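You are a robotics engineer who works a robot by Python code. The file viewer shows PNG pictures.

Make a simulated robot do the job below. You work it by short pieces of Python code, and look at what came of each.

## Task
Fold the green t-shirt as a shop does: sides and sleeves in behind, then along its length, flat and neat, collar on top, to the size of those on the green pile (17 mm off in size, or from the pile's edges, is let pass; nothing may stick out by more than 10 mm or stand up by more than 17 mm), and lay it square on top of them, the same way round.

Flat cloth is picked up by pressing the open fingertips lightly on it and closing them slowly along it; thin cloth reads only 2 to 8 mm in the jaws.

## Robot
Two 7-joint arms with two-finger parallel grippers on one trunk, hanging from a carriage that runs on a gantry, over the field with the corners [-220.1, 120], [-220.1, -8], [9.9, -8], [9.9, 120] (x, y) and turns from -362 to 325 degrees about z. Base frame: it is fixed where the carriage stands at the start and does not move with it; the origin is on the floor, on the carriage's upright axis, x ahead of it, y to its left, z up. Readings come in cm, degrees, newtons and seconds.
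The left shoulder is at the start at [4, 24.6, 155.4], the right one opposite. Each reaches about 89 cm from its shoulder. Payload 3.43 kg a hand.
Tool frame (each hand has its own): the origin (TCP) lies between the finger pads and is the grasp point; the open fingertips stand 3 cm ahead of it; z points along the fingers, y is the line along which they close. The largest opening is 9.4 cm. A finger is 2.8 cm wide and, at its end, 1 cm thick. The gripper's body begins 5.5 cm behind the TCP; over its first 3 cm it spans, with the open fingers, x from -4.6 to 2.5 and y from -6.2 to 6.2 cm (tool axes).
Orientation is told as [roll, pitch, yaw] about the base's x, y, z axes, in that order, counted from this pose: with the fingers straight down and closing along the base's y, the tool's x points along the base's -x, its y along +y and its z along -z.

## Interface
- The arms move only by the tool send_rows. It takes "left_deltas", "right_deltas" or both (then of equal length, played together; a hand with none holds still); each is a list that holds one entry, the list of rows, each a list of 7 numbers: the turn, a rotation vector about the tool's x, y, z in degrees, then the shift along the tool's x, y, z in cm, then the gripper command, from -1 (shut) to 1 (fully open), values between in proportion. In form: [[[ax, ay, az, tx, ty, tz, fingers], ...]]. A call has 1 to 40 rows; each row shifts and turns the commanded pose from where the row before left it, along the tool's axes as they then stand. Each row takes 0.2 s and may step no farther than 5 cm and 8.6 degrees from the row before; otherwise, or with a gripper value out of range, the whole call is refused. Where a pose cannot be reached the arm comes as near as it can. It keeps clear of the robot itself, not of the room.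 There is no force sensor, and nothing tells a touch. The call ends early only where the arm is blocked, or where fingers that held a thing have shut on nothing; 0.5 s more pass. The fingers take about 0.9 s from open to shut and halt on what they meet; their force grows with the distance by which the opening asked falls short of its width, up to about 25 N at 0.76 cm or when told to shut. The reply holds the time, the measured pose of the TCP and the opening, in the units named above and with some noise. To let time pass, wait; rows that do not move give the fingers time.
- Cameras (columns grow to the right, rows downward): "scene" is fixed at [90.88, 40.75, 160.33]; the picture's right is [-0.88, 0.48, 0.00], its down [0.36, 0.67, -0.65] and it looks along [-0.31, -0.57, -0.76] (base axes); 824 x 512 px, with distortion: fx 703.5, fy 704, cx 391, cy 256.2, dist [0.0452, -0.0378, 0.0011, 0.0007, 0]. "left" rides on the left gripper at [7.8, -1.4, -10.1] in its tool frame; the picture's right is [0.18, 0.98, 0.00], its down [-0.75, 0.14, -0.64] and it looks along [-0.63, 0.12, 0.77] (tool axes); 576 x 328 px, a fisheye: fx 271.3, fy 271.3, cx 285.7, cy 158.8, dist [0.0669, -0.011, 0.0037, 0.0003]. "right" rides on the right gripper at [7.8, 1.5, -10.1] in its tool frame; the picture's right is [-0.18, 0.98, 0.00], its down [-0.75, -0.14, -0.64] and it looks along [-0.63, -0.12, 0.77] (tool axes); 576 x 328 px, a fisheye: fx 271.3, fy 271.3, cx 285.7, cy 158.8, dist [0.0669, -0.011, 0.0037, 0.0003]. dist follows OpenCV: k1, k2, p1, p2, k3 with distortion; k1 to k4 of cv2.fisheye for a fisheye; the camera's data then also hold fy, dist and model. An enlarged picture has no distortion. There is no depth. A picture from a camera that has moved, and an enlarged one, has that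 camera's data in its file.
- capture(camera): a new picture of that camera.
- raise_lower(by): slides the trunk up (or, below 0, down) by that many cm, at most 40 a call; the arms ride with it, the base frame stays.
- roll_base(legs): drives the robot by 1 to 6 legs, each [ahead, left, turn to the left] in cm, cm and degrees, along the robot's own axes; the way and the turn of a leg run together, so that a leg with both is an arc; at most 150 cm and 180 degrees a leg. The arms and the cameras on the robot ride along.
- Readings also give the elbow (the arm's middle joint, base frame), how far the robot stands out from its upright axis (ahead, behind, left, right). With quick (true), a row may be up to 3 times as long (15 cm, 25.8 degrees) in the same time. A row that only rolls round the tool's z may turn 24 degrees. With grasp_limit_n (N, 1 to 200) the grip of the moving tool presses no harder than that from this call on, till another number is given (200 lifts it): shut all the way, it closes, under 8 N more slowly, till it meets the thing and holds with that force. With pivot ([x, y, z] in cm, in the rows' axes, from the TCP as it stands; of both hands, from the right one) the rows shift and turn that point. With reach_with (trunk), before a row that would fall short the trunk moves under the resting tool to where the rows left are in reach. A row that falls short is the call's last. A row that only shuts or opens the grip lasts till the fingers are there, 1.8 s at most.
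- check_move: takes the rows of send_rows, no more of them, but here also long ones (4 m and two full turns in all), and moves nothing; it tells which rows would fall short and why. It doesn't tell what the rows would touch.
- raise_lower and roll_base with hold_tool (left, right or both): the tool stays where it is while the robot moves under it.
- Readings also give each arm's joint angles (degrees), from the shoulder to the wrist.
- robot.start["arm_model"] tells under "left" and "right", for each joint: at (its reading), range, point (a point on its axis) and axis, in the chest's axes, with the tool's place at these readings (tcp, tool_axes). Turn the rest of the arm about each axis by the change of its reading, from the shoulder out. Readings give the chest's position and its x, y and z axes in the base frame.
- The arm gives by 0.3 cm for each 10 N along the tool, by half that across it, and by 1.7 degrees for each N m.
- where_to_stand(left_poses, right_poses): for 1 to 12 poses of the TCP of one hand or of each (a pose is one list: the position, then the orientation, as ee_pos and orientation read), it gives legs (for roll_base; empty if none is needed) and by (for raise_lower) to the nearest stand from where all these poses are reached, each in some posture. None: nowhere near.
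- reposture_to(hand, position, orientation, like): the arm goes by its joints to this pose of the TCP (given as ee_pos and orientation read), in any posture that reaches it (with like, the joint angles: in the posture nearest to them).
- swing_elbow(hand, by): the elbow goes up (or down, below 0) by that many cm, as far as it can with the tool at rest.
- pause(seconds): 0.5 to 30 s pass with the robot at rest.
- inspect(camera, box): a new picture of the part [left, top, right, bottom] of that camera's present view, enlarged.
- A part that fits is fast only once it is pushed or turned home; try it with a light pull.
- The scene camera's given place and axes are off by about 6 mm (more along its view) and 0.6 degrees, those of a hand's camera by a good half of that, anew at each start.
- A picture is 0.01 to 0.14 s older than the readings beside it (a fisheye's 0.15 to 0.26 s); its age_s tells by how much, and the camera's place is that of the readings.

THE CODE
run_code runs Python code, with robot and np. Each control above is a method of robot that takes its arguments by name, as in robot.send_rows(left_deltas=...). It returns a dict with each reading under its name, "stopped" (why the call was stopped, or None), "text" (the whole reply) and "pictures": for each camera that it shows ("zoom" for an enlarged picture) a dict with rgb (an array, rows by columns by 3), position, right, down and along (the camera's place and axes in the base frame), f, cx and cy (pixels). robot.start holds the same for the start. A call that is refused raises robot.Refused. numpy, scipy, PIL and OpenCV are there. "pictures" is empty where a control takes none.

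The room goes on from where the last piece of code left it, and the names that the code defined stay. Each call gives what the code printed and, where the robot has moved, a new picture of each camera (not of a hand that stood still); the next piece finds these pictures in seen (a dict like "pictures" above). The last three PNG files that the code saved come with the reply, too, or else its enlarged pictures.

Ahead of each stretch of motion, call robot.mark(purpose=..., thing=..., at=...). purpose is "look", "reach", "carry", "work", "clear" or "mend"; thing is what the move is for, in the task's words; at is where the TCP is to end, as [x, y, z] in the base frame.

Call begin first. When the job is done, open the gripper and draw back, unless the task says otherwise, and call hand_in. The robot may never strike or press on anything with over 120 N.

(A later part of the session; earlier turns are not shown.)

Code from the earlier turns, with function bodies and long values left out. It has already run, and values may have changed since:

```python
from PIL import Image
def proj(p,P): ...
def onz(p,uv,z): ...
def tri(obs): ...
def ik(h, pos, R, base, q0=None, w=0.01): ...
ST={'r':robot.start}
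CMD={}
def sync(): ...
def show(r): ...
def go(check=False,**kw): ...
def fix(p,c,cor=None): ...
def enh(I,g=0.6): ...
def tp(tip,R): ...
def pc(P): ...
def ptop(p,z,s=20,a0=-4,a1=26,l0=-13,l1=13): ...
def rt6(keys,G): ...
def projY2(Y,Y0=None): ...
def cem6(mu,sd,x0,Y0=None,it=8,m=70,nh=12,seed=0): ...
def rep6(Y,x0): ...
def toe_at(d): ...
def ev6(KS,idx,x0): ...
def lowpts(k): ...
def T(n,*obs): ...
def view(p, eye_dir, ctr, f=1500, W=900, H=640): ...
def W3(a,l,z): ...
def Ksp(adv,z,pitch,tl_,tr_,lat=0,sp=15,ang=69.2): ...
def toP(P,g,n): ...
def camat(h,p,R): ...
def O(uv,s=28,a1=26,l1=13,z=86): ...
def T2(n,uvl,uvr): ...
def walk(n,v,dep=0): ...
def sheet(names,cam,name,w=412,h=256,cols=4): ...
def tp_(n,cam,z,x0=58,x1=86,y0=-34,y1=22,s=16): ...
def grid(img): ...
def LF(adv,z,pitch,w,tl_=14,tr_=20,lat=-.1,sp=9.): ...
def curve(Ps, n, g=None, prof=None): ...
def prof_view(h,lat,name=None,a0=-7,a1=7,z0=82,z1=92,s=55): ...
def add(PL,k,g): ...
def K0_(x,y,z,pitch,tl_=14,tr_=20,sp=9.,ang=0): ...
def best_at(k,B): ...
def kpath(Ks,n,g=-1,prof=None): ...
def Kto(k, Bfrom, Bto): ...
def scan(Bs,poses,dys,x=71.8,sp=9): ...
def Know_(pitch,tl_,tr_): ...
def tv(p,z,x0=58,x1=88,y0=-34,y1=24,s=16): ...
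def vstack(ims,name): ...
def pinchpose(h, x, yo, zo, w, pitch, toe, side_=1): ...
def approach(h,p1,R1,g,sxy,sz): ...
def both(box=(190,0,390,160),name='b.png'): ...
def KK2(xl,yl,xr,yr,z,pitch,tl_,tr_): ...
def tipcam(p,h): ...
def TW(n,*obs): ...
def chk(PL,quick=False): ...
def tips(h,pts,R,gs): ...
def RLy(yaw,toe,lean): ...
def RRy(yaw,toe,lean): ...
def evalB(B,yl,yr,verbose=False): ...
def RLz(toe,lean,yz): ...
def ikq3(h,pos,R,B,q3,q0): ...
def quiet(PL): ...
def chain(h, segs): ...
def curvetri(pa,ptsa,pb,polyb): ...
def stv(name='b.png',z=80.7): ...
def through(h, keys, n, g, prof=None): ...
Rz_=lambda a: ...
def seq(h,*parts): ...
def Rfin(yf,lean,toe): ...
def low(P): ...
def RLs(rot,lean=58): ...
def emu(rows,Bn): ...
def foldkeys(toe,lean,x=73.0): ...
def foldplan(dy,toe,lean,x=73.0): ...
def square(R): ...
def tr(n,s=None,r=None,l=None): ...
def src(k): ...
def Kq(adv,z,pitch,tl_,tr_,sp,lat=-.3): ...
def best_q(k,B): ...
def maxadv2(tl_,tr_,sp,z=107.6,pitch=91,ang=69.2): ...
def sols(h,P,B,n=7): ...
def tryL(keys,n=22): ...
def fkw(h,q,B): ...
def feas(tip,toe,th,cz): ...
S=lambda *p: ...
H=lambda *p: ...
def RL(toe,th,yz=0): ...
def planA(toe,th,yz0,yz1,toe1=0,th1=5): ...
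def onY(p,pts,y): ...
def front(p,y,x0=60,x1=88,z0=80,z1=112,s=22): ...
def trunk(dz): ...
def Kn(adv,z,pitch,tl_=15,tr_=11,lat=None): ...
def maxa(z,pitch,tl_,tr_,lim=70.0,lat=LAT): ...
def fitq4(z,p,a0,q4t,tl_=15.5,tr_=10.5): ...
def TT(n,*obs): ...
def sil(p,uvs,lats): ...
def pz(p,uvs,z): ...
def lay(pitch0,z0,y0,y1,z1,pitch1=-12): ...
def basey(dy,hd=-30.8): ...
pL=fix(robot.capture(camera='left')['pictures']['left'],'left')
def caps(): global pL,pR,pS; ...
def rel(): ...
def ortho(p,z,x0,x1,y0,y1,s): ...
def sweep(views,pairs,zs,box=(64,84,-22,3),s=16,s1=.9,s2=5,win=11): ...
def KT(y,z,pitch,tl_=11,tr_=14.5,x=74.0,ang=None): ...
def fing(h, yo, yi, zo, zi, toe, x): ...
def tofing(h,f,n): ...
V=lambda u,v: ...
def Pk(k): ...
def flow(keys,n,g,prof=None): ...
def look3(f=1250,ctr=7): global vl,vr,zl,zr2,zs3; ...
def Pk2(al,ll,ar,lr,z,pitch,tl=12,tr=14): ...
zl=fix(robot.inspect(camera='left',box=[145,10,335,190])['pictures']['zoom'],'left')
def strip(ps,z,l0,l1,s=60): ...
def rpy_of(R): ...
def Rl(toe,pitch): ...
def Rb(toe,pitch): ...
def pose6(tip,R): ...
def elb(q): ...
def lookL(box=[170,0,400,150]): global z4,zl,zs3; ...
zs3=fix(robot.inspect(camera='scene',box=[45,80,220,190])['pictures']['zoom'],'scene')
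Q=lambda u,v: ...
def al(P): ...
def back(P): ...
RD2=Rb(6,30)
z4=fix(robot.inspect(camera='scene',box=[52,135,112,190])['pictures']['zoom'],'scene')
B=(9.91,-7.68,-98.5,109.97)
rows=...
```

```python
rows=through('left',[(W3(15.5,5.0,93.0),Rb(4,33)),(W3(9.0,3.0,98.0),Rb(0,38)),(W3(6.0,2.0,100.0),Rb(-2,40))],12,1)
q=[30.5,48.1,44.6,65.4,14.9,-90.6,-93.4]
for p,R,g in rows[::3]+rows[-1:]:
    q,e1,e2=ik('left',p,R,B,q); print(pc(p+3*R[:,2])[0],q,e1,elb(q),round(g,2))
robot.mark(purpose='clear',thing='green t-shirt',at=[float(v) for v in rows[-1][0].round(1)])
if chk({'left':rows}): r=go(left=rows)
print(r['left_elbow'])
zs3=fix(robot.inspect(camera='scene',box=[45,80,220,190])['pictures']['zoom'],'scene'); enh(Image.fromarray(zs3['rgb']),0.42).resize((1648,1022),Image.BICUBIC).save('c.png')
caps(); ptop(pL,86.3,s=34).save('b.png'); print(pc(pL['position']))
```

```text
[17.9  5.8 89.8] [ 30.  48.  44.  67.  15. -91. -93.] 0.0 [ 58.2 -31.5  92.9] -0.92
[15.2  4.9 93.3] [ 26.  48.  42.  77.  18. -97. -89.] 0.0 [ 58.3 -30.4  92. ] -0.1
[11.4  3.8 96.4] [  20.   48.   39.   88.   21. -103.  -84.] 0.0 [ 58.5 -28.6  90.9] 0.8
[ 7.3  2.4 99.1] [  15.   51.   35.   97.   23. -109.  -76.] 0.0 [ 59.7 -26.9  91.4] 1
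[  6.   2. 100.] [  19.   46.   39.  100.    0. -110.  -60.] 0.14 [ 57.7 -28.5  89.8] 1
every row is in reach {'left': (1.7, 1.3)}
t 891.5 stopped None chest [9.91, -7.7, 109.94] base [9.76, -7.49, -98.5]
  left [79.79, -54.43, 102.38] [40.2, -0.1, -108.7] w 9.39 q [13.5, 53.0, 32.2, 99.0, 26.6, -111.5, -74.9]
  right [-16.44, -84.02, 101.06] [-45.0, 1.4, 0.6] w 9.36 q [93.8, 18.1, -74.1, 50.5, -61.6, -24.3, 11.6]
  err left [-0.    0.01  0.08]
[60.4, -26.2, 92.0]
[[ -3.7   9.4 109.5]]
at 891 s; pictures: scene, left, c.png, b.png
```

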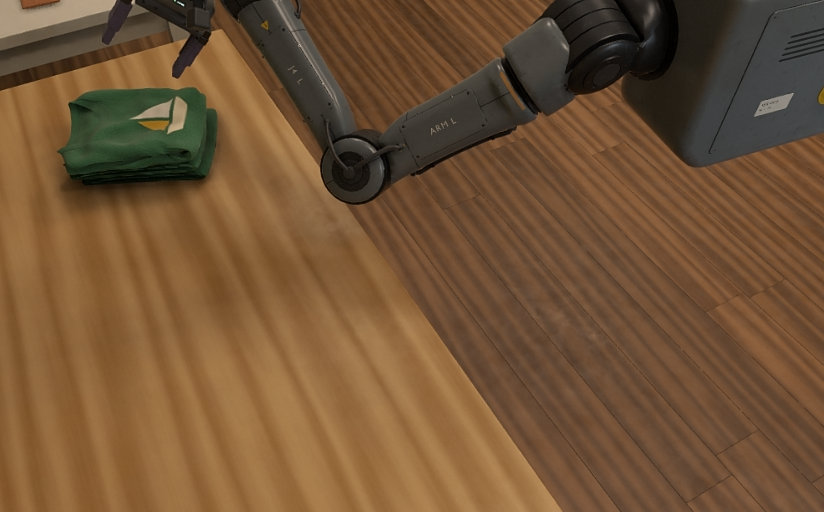

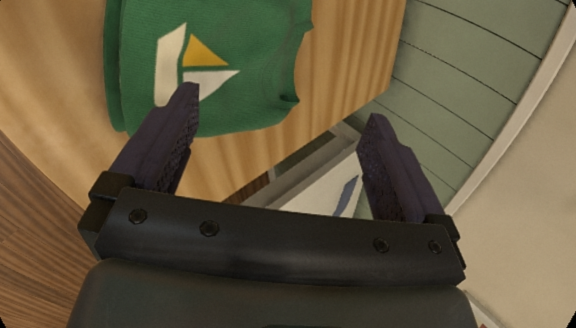

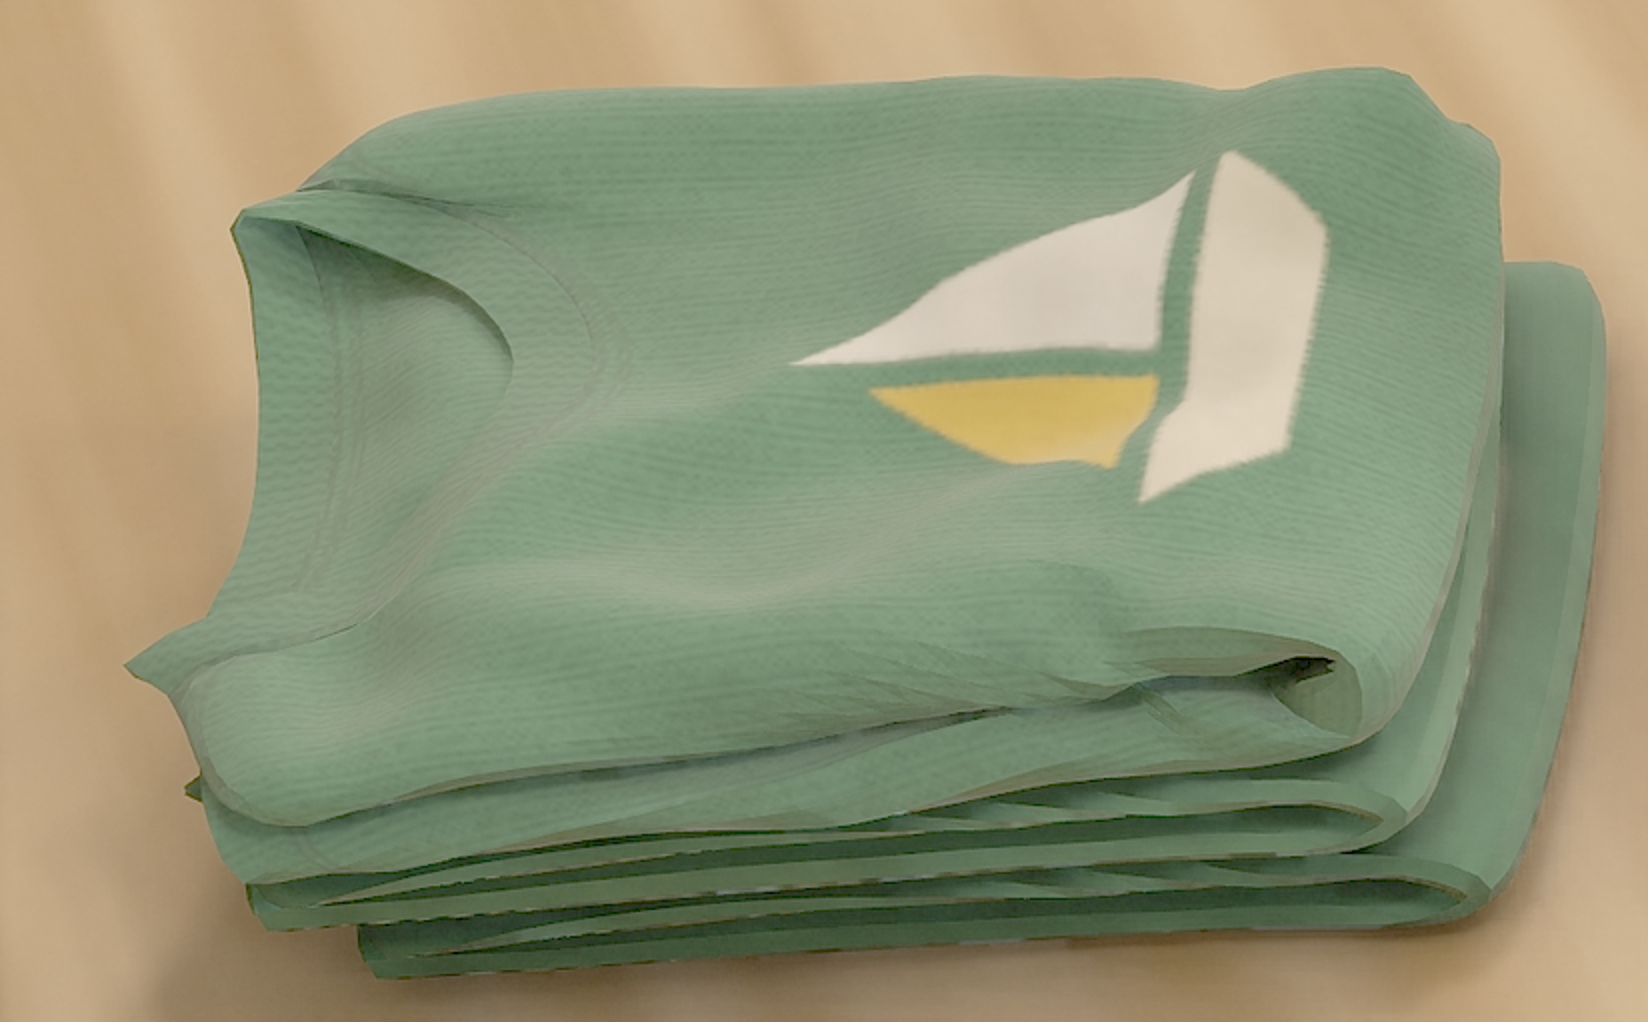

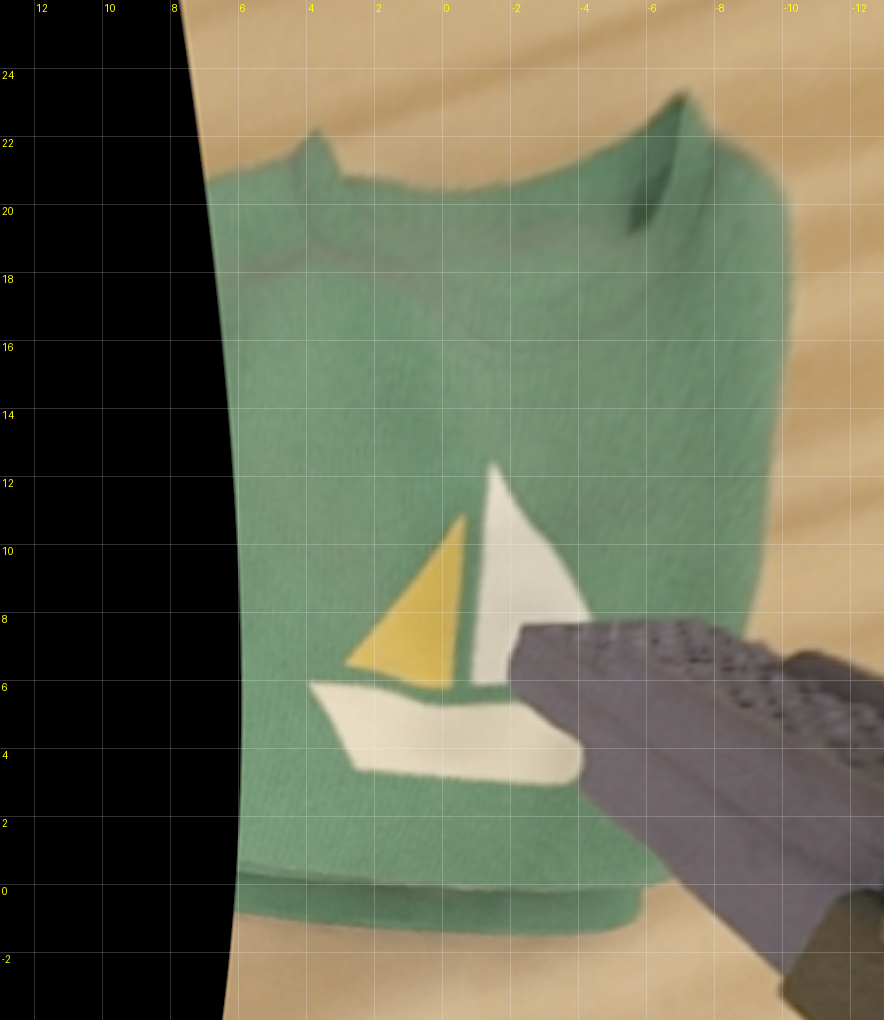

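```python
zl=fix(robot.inspect(camera='left',box=[100,0,320,150])['pictures']['zoom'],'left'); I=enh(Image.fromarray(zl['rgb']),.42); I.resize((I.width*2,I.height*2),Image.BICUBIC).save('a.png')
def fromtop(a,l,z=86.3): return tuple(proj(pL,W3(a,l,z)[None])[0])
P_=lambda x,y:(26-y/34,13-x/34)
for n,s,t in (('hull TL',(1140,502),(309,681)),('hull BL',(1288,450),(357,770)),('yellow BL',(1115,466),(345,665)),('yellow BR',(1158,376),(452,688)),('yellow tip',(868,390),(465,513)),('white tip',(790,364),(493,462)),('white BL',(1157,349),(472,685)),('neck L',(124,666),(318,129)),('neck R',(240,210),(686,90)),('shoulder R',(385,122),(785,185))):
    X_,e=tri([(zs3,H(*s)),(pL,fromtop(*P_(*t)))]); print(n,back(al(X_))[0],round(X_[2],2),e)
for z in (85.3,85.8,86.3): print(z,'nose',back(al(onz(zs3,[H(1499,160),H(1504,290),H(1475,480),H(1430,640)],z))).tolist())
for z in (87,87.5,88): print(z,'hull tip R',back(al(onz(zs3,[H(1228,152),H(1350,68),H(1410,76)],z))).tolist())
```

```text
hull TL [5.45 4.38] 87.25 [0.15, 0.15]
hull BL [3.14 2.81] 86.86 [0.13, 0.13]
yellow BL [5.94 3.38] 87.27 [0.13, 0.13]
yellow BR [5.72 0.06] 86.52 [0.14, 0.14]
yellow tip [10.76 -0.08] 86.59 [0.14, 0.14]
white tip [12.15 -0.75] 86.76 [0.14, 0.14]
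white BL [ 5.73 -0.43] 86.74 [0.14, 0.14]
neck L [23.2   4.31] 85.27 [0.15, 0.15]
neck R [22.23 -5.43] 87.43 [0.13, 0.13]
shoulder R [20.54 -8.91] 86.63 [0.15, 0.15]
85.3 nose [[0.3, -7.08], [-0.03, -3.21], [0.15, 2.11], [0.64, 6.31]]
85.8 nose [[0.16, -6.4], [-0.17, -2.56], [0.0, 2.72], [0.5, 6.9]]
86.3 nose [[0.01, -5.73], [-0.31, -1.91], [-0.14, 3.34], [0.35, 7.49]]
87 hull tip R [[4.74, -5.56], [2.72, -7.85], [1.6, -7.48]]
87.5 hull tip R [[4.56, -4.88], [2.56, -7.15], [1.45, -6.79]]
88 hull tip R [[4.39, -4.2], [2.4, -6.46], [1.29, -6.1]]
at 891 s; pictures: a.png
```

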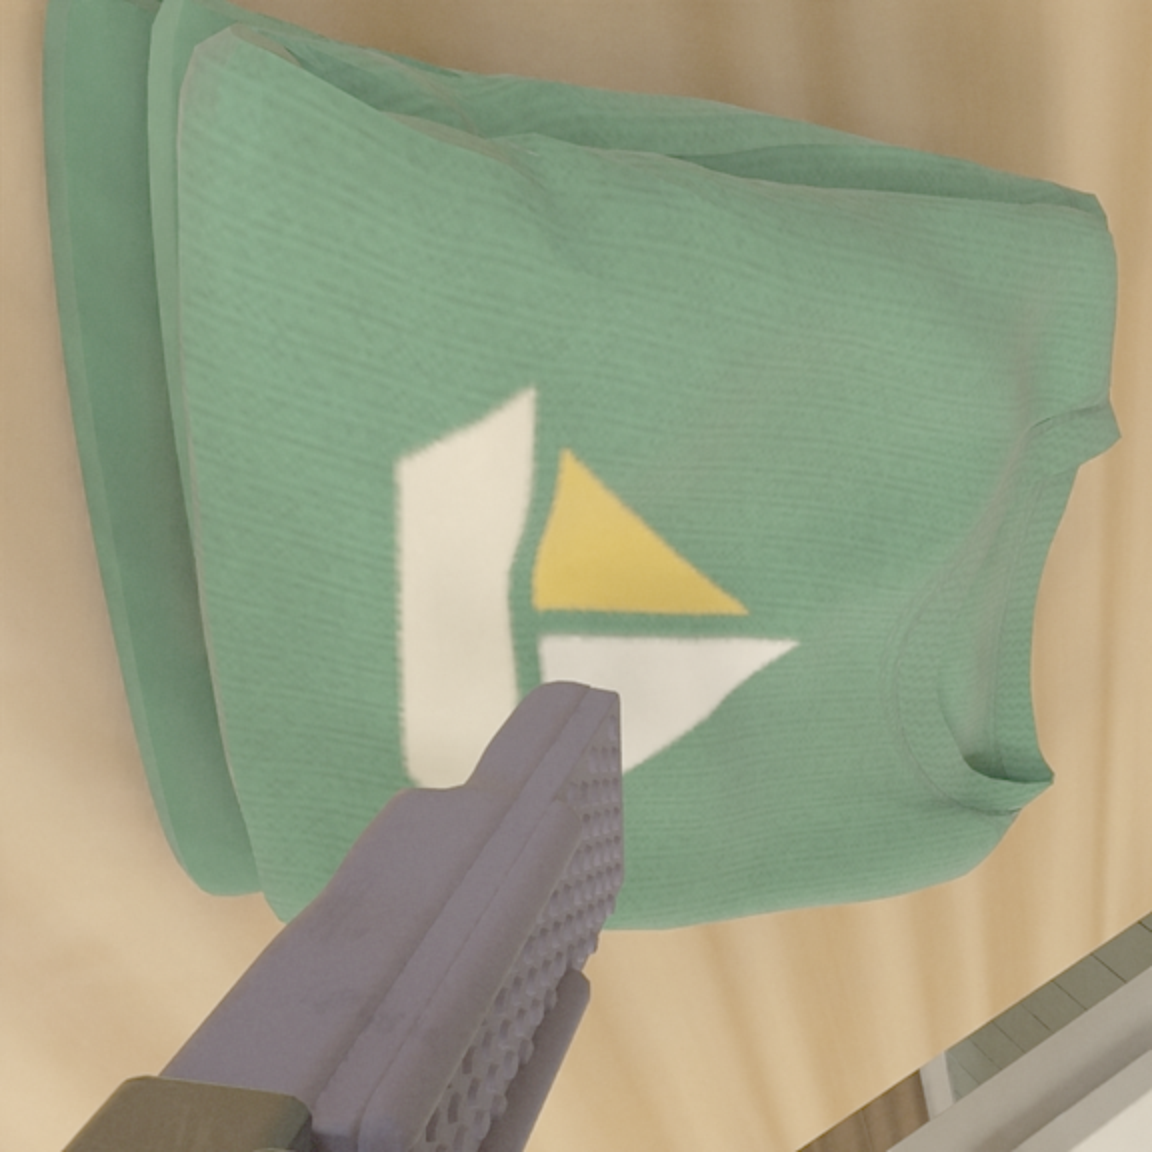

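```python
p=CMD['left'][0]+[0,0,12]
robot.mark(purpose='clear',thing='green t-shirt',at=[float(v) for v in p.round(1)])
r=robot.raise_lower(by=12); ST['r']=r; show(r); sync()
zs4=fix(robot.inspect(camera='scene',box=[45,80,220,190])['pictures']['zoom'],'scene'); enh(Image.fromarray(zs4['rgb']),0.42).resize((1648,1022),Image.BICUBIC).save('c.png')
print('change',np.abs(zs4['rgb'].astype(float)-zs3['rgb']).mean())
zl=fix(robot.inspect(camera='left',box=[130,10,300,160])['pictures']['zoom'],'left'); ptop(zl,85.8,s=34).save('b.png'); print(pc(zl['position']))
```

```text
t 893.5 stopped None chest [9.91, -7.66, 122.05] base [9.76, -7.48, -98.5]
  left [79.8, -54.38, 114.29] [40.0, 0.0, -108.7] w 9.39 q [13.3, 52.9, 32.3, 98.9, 26.7, -111.5, -75.0]
  right [-16.45, -83.95, 112.96] [-45.0, 1.4, 0.6] w 9.36 q [93.4, 18.2, -73.7, 50.7, -61.6, -24.7, 11.4]
change 2.5558410756242913
[[ -3.7   9.5 121.4]]
at 894 s; pictures: scene, right, left, c.png, b.png
```

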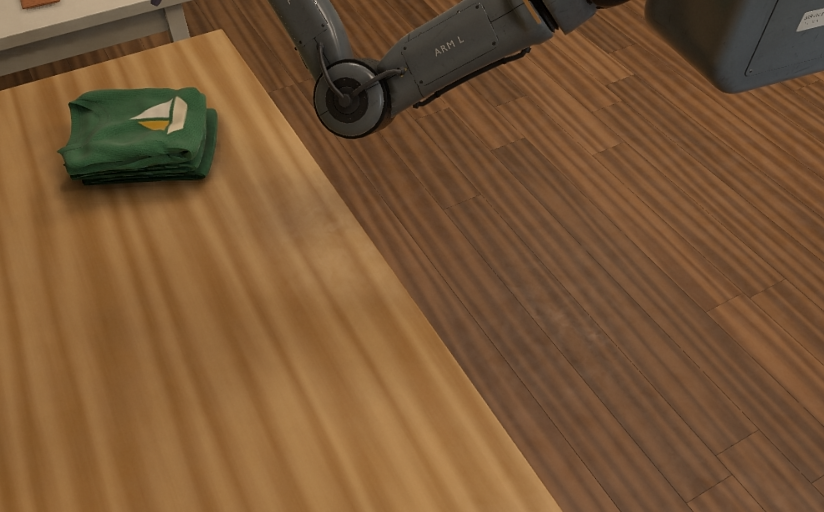

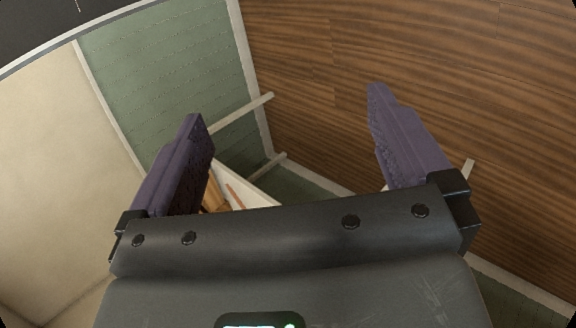

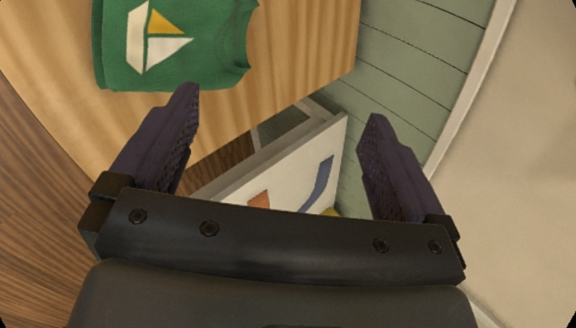

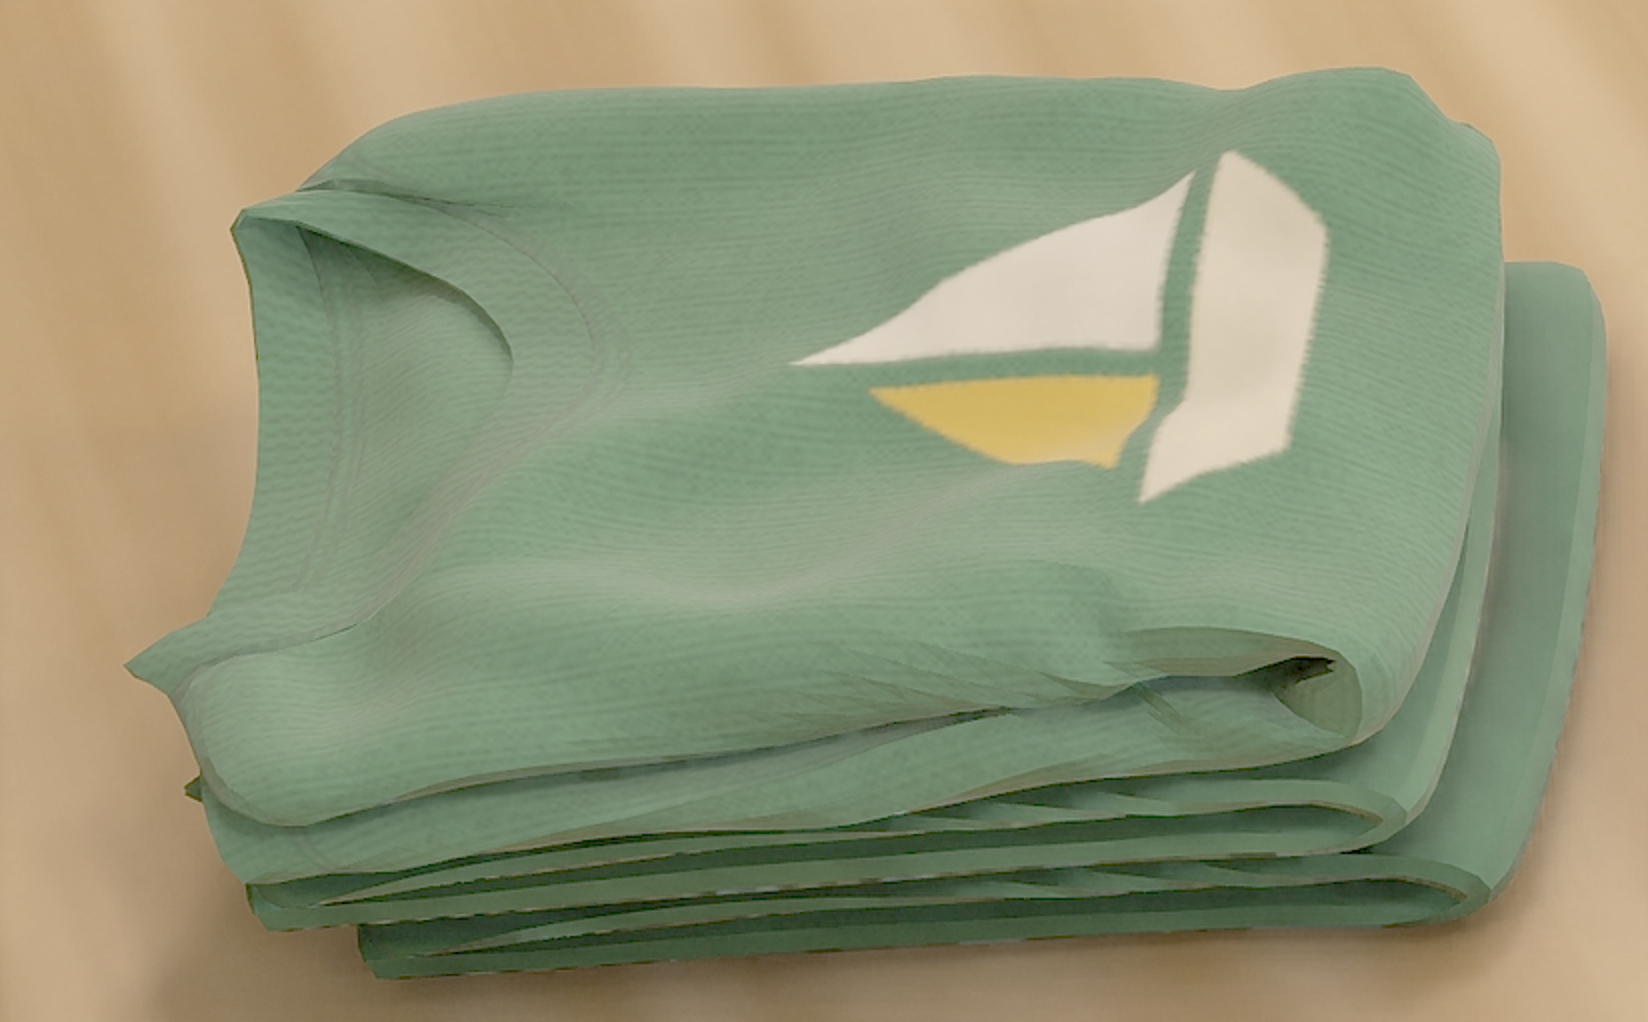

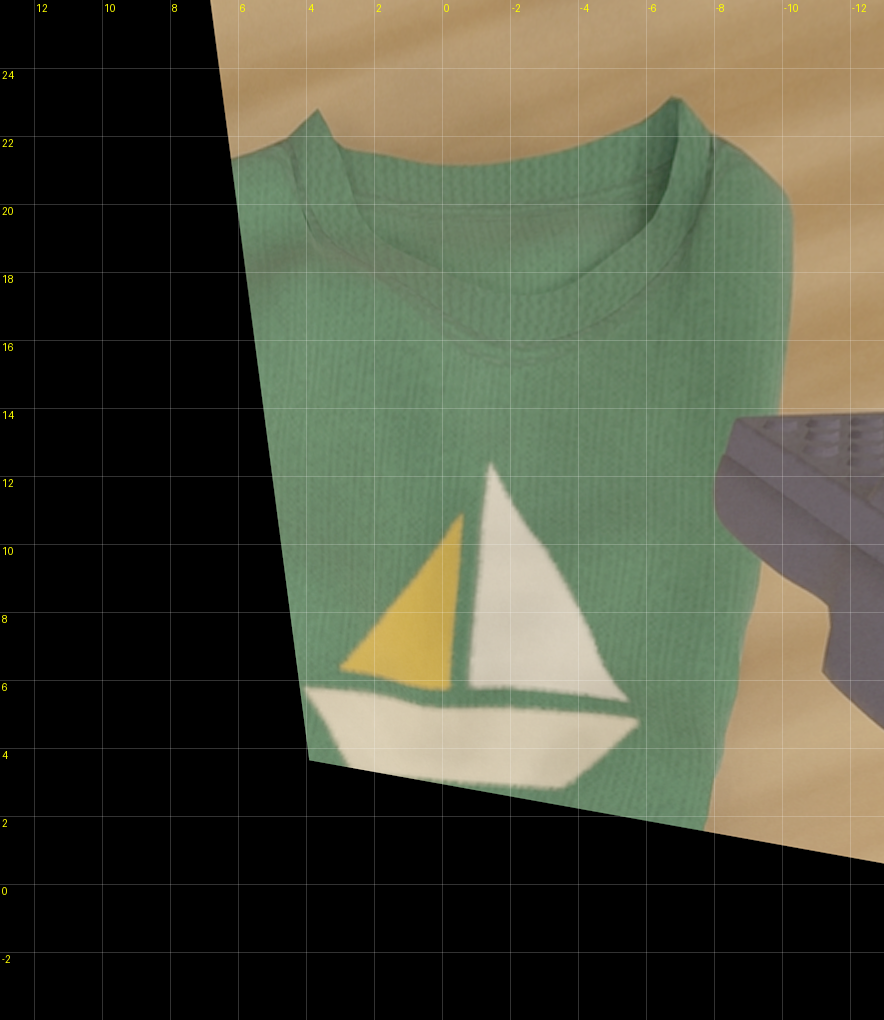

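```python
for n,s,t in (('hull tip R',(1228,152),(640,721)),('white BR',(1196,171),(631,702)),('neck L',(124,666),(318,109)),('neck R',(240,210),(675,97))):
    X_,e=tri([(zs4,H(*s)),(zl,tuple(proj(zl,W3(*P_(*t),85.8)[None])[0]))]); print(n,back(al(X_))[0],round(X_[2],2),e)
```

```text
hull tip R [ 4.66 -4.91] 87.49 [0.09, 0.09]
white BR [ 5.26 -4.74] 87.25 [0.08, 0.08]
neck L [23.14  4.43] 85.27 [0.08, 0.08]
neck R [22.17 -5.23] 87.49 [0.08, 0.08]
at 894 s; pictures: none, as the robot has not moved
```

Request:
hand_in()

```text
Handed in.
```

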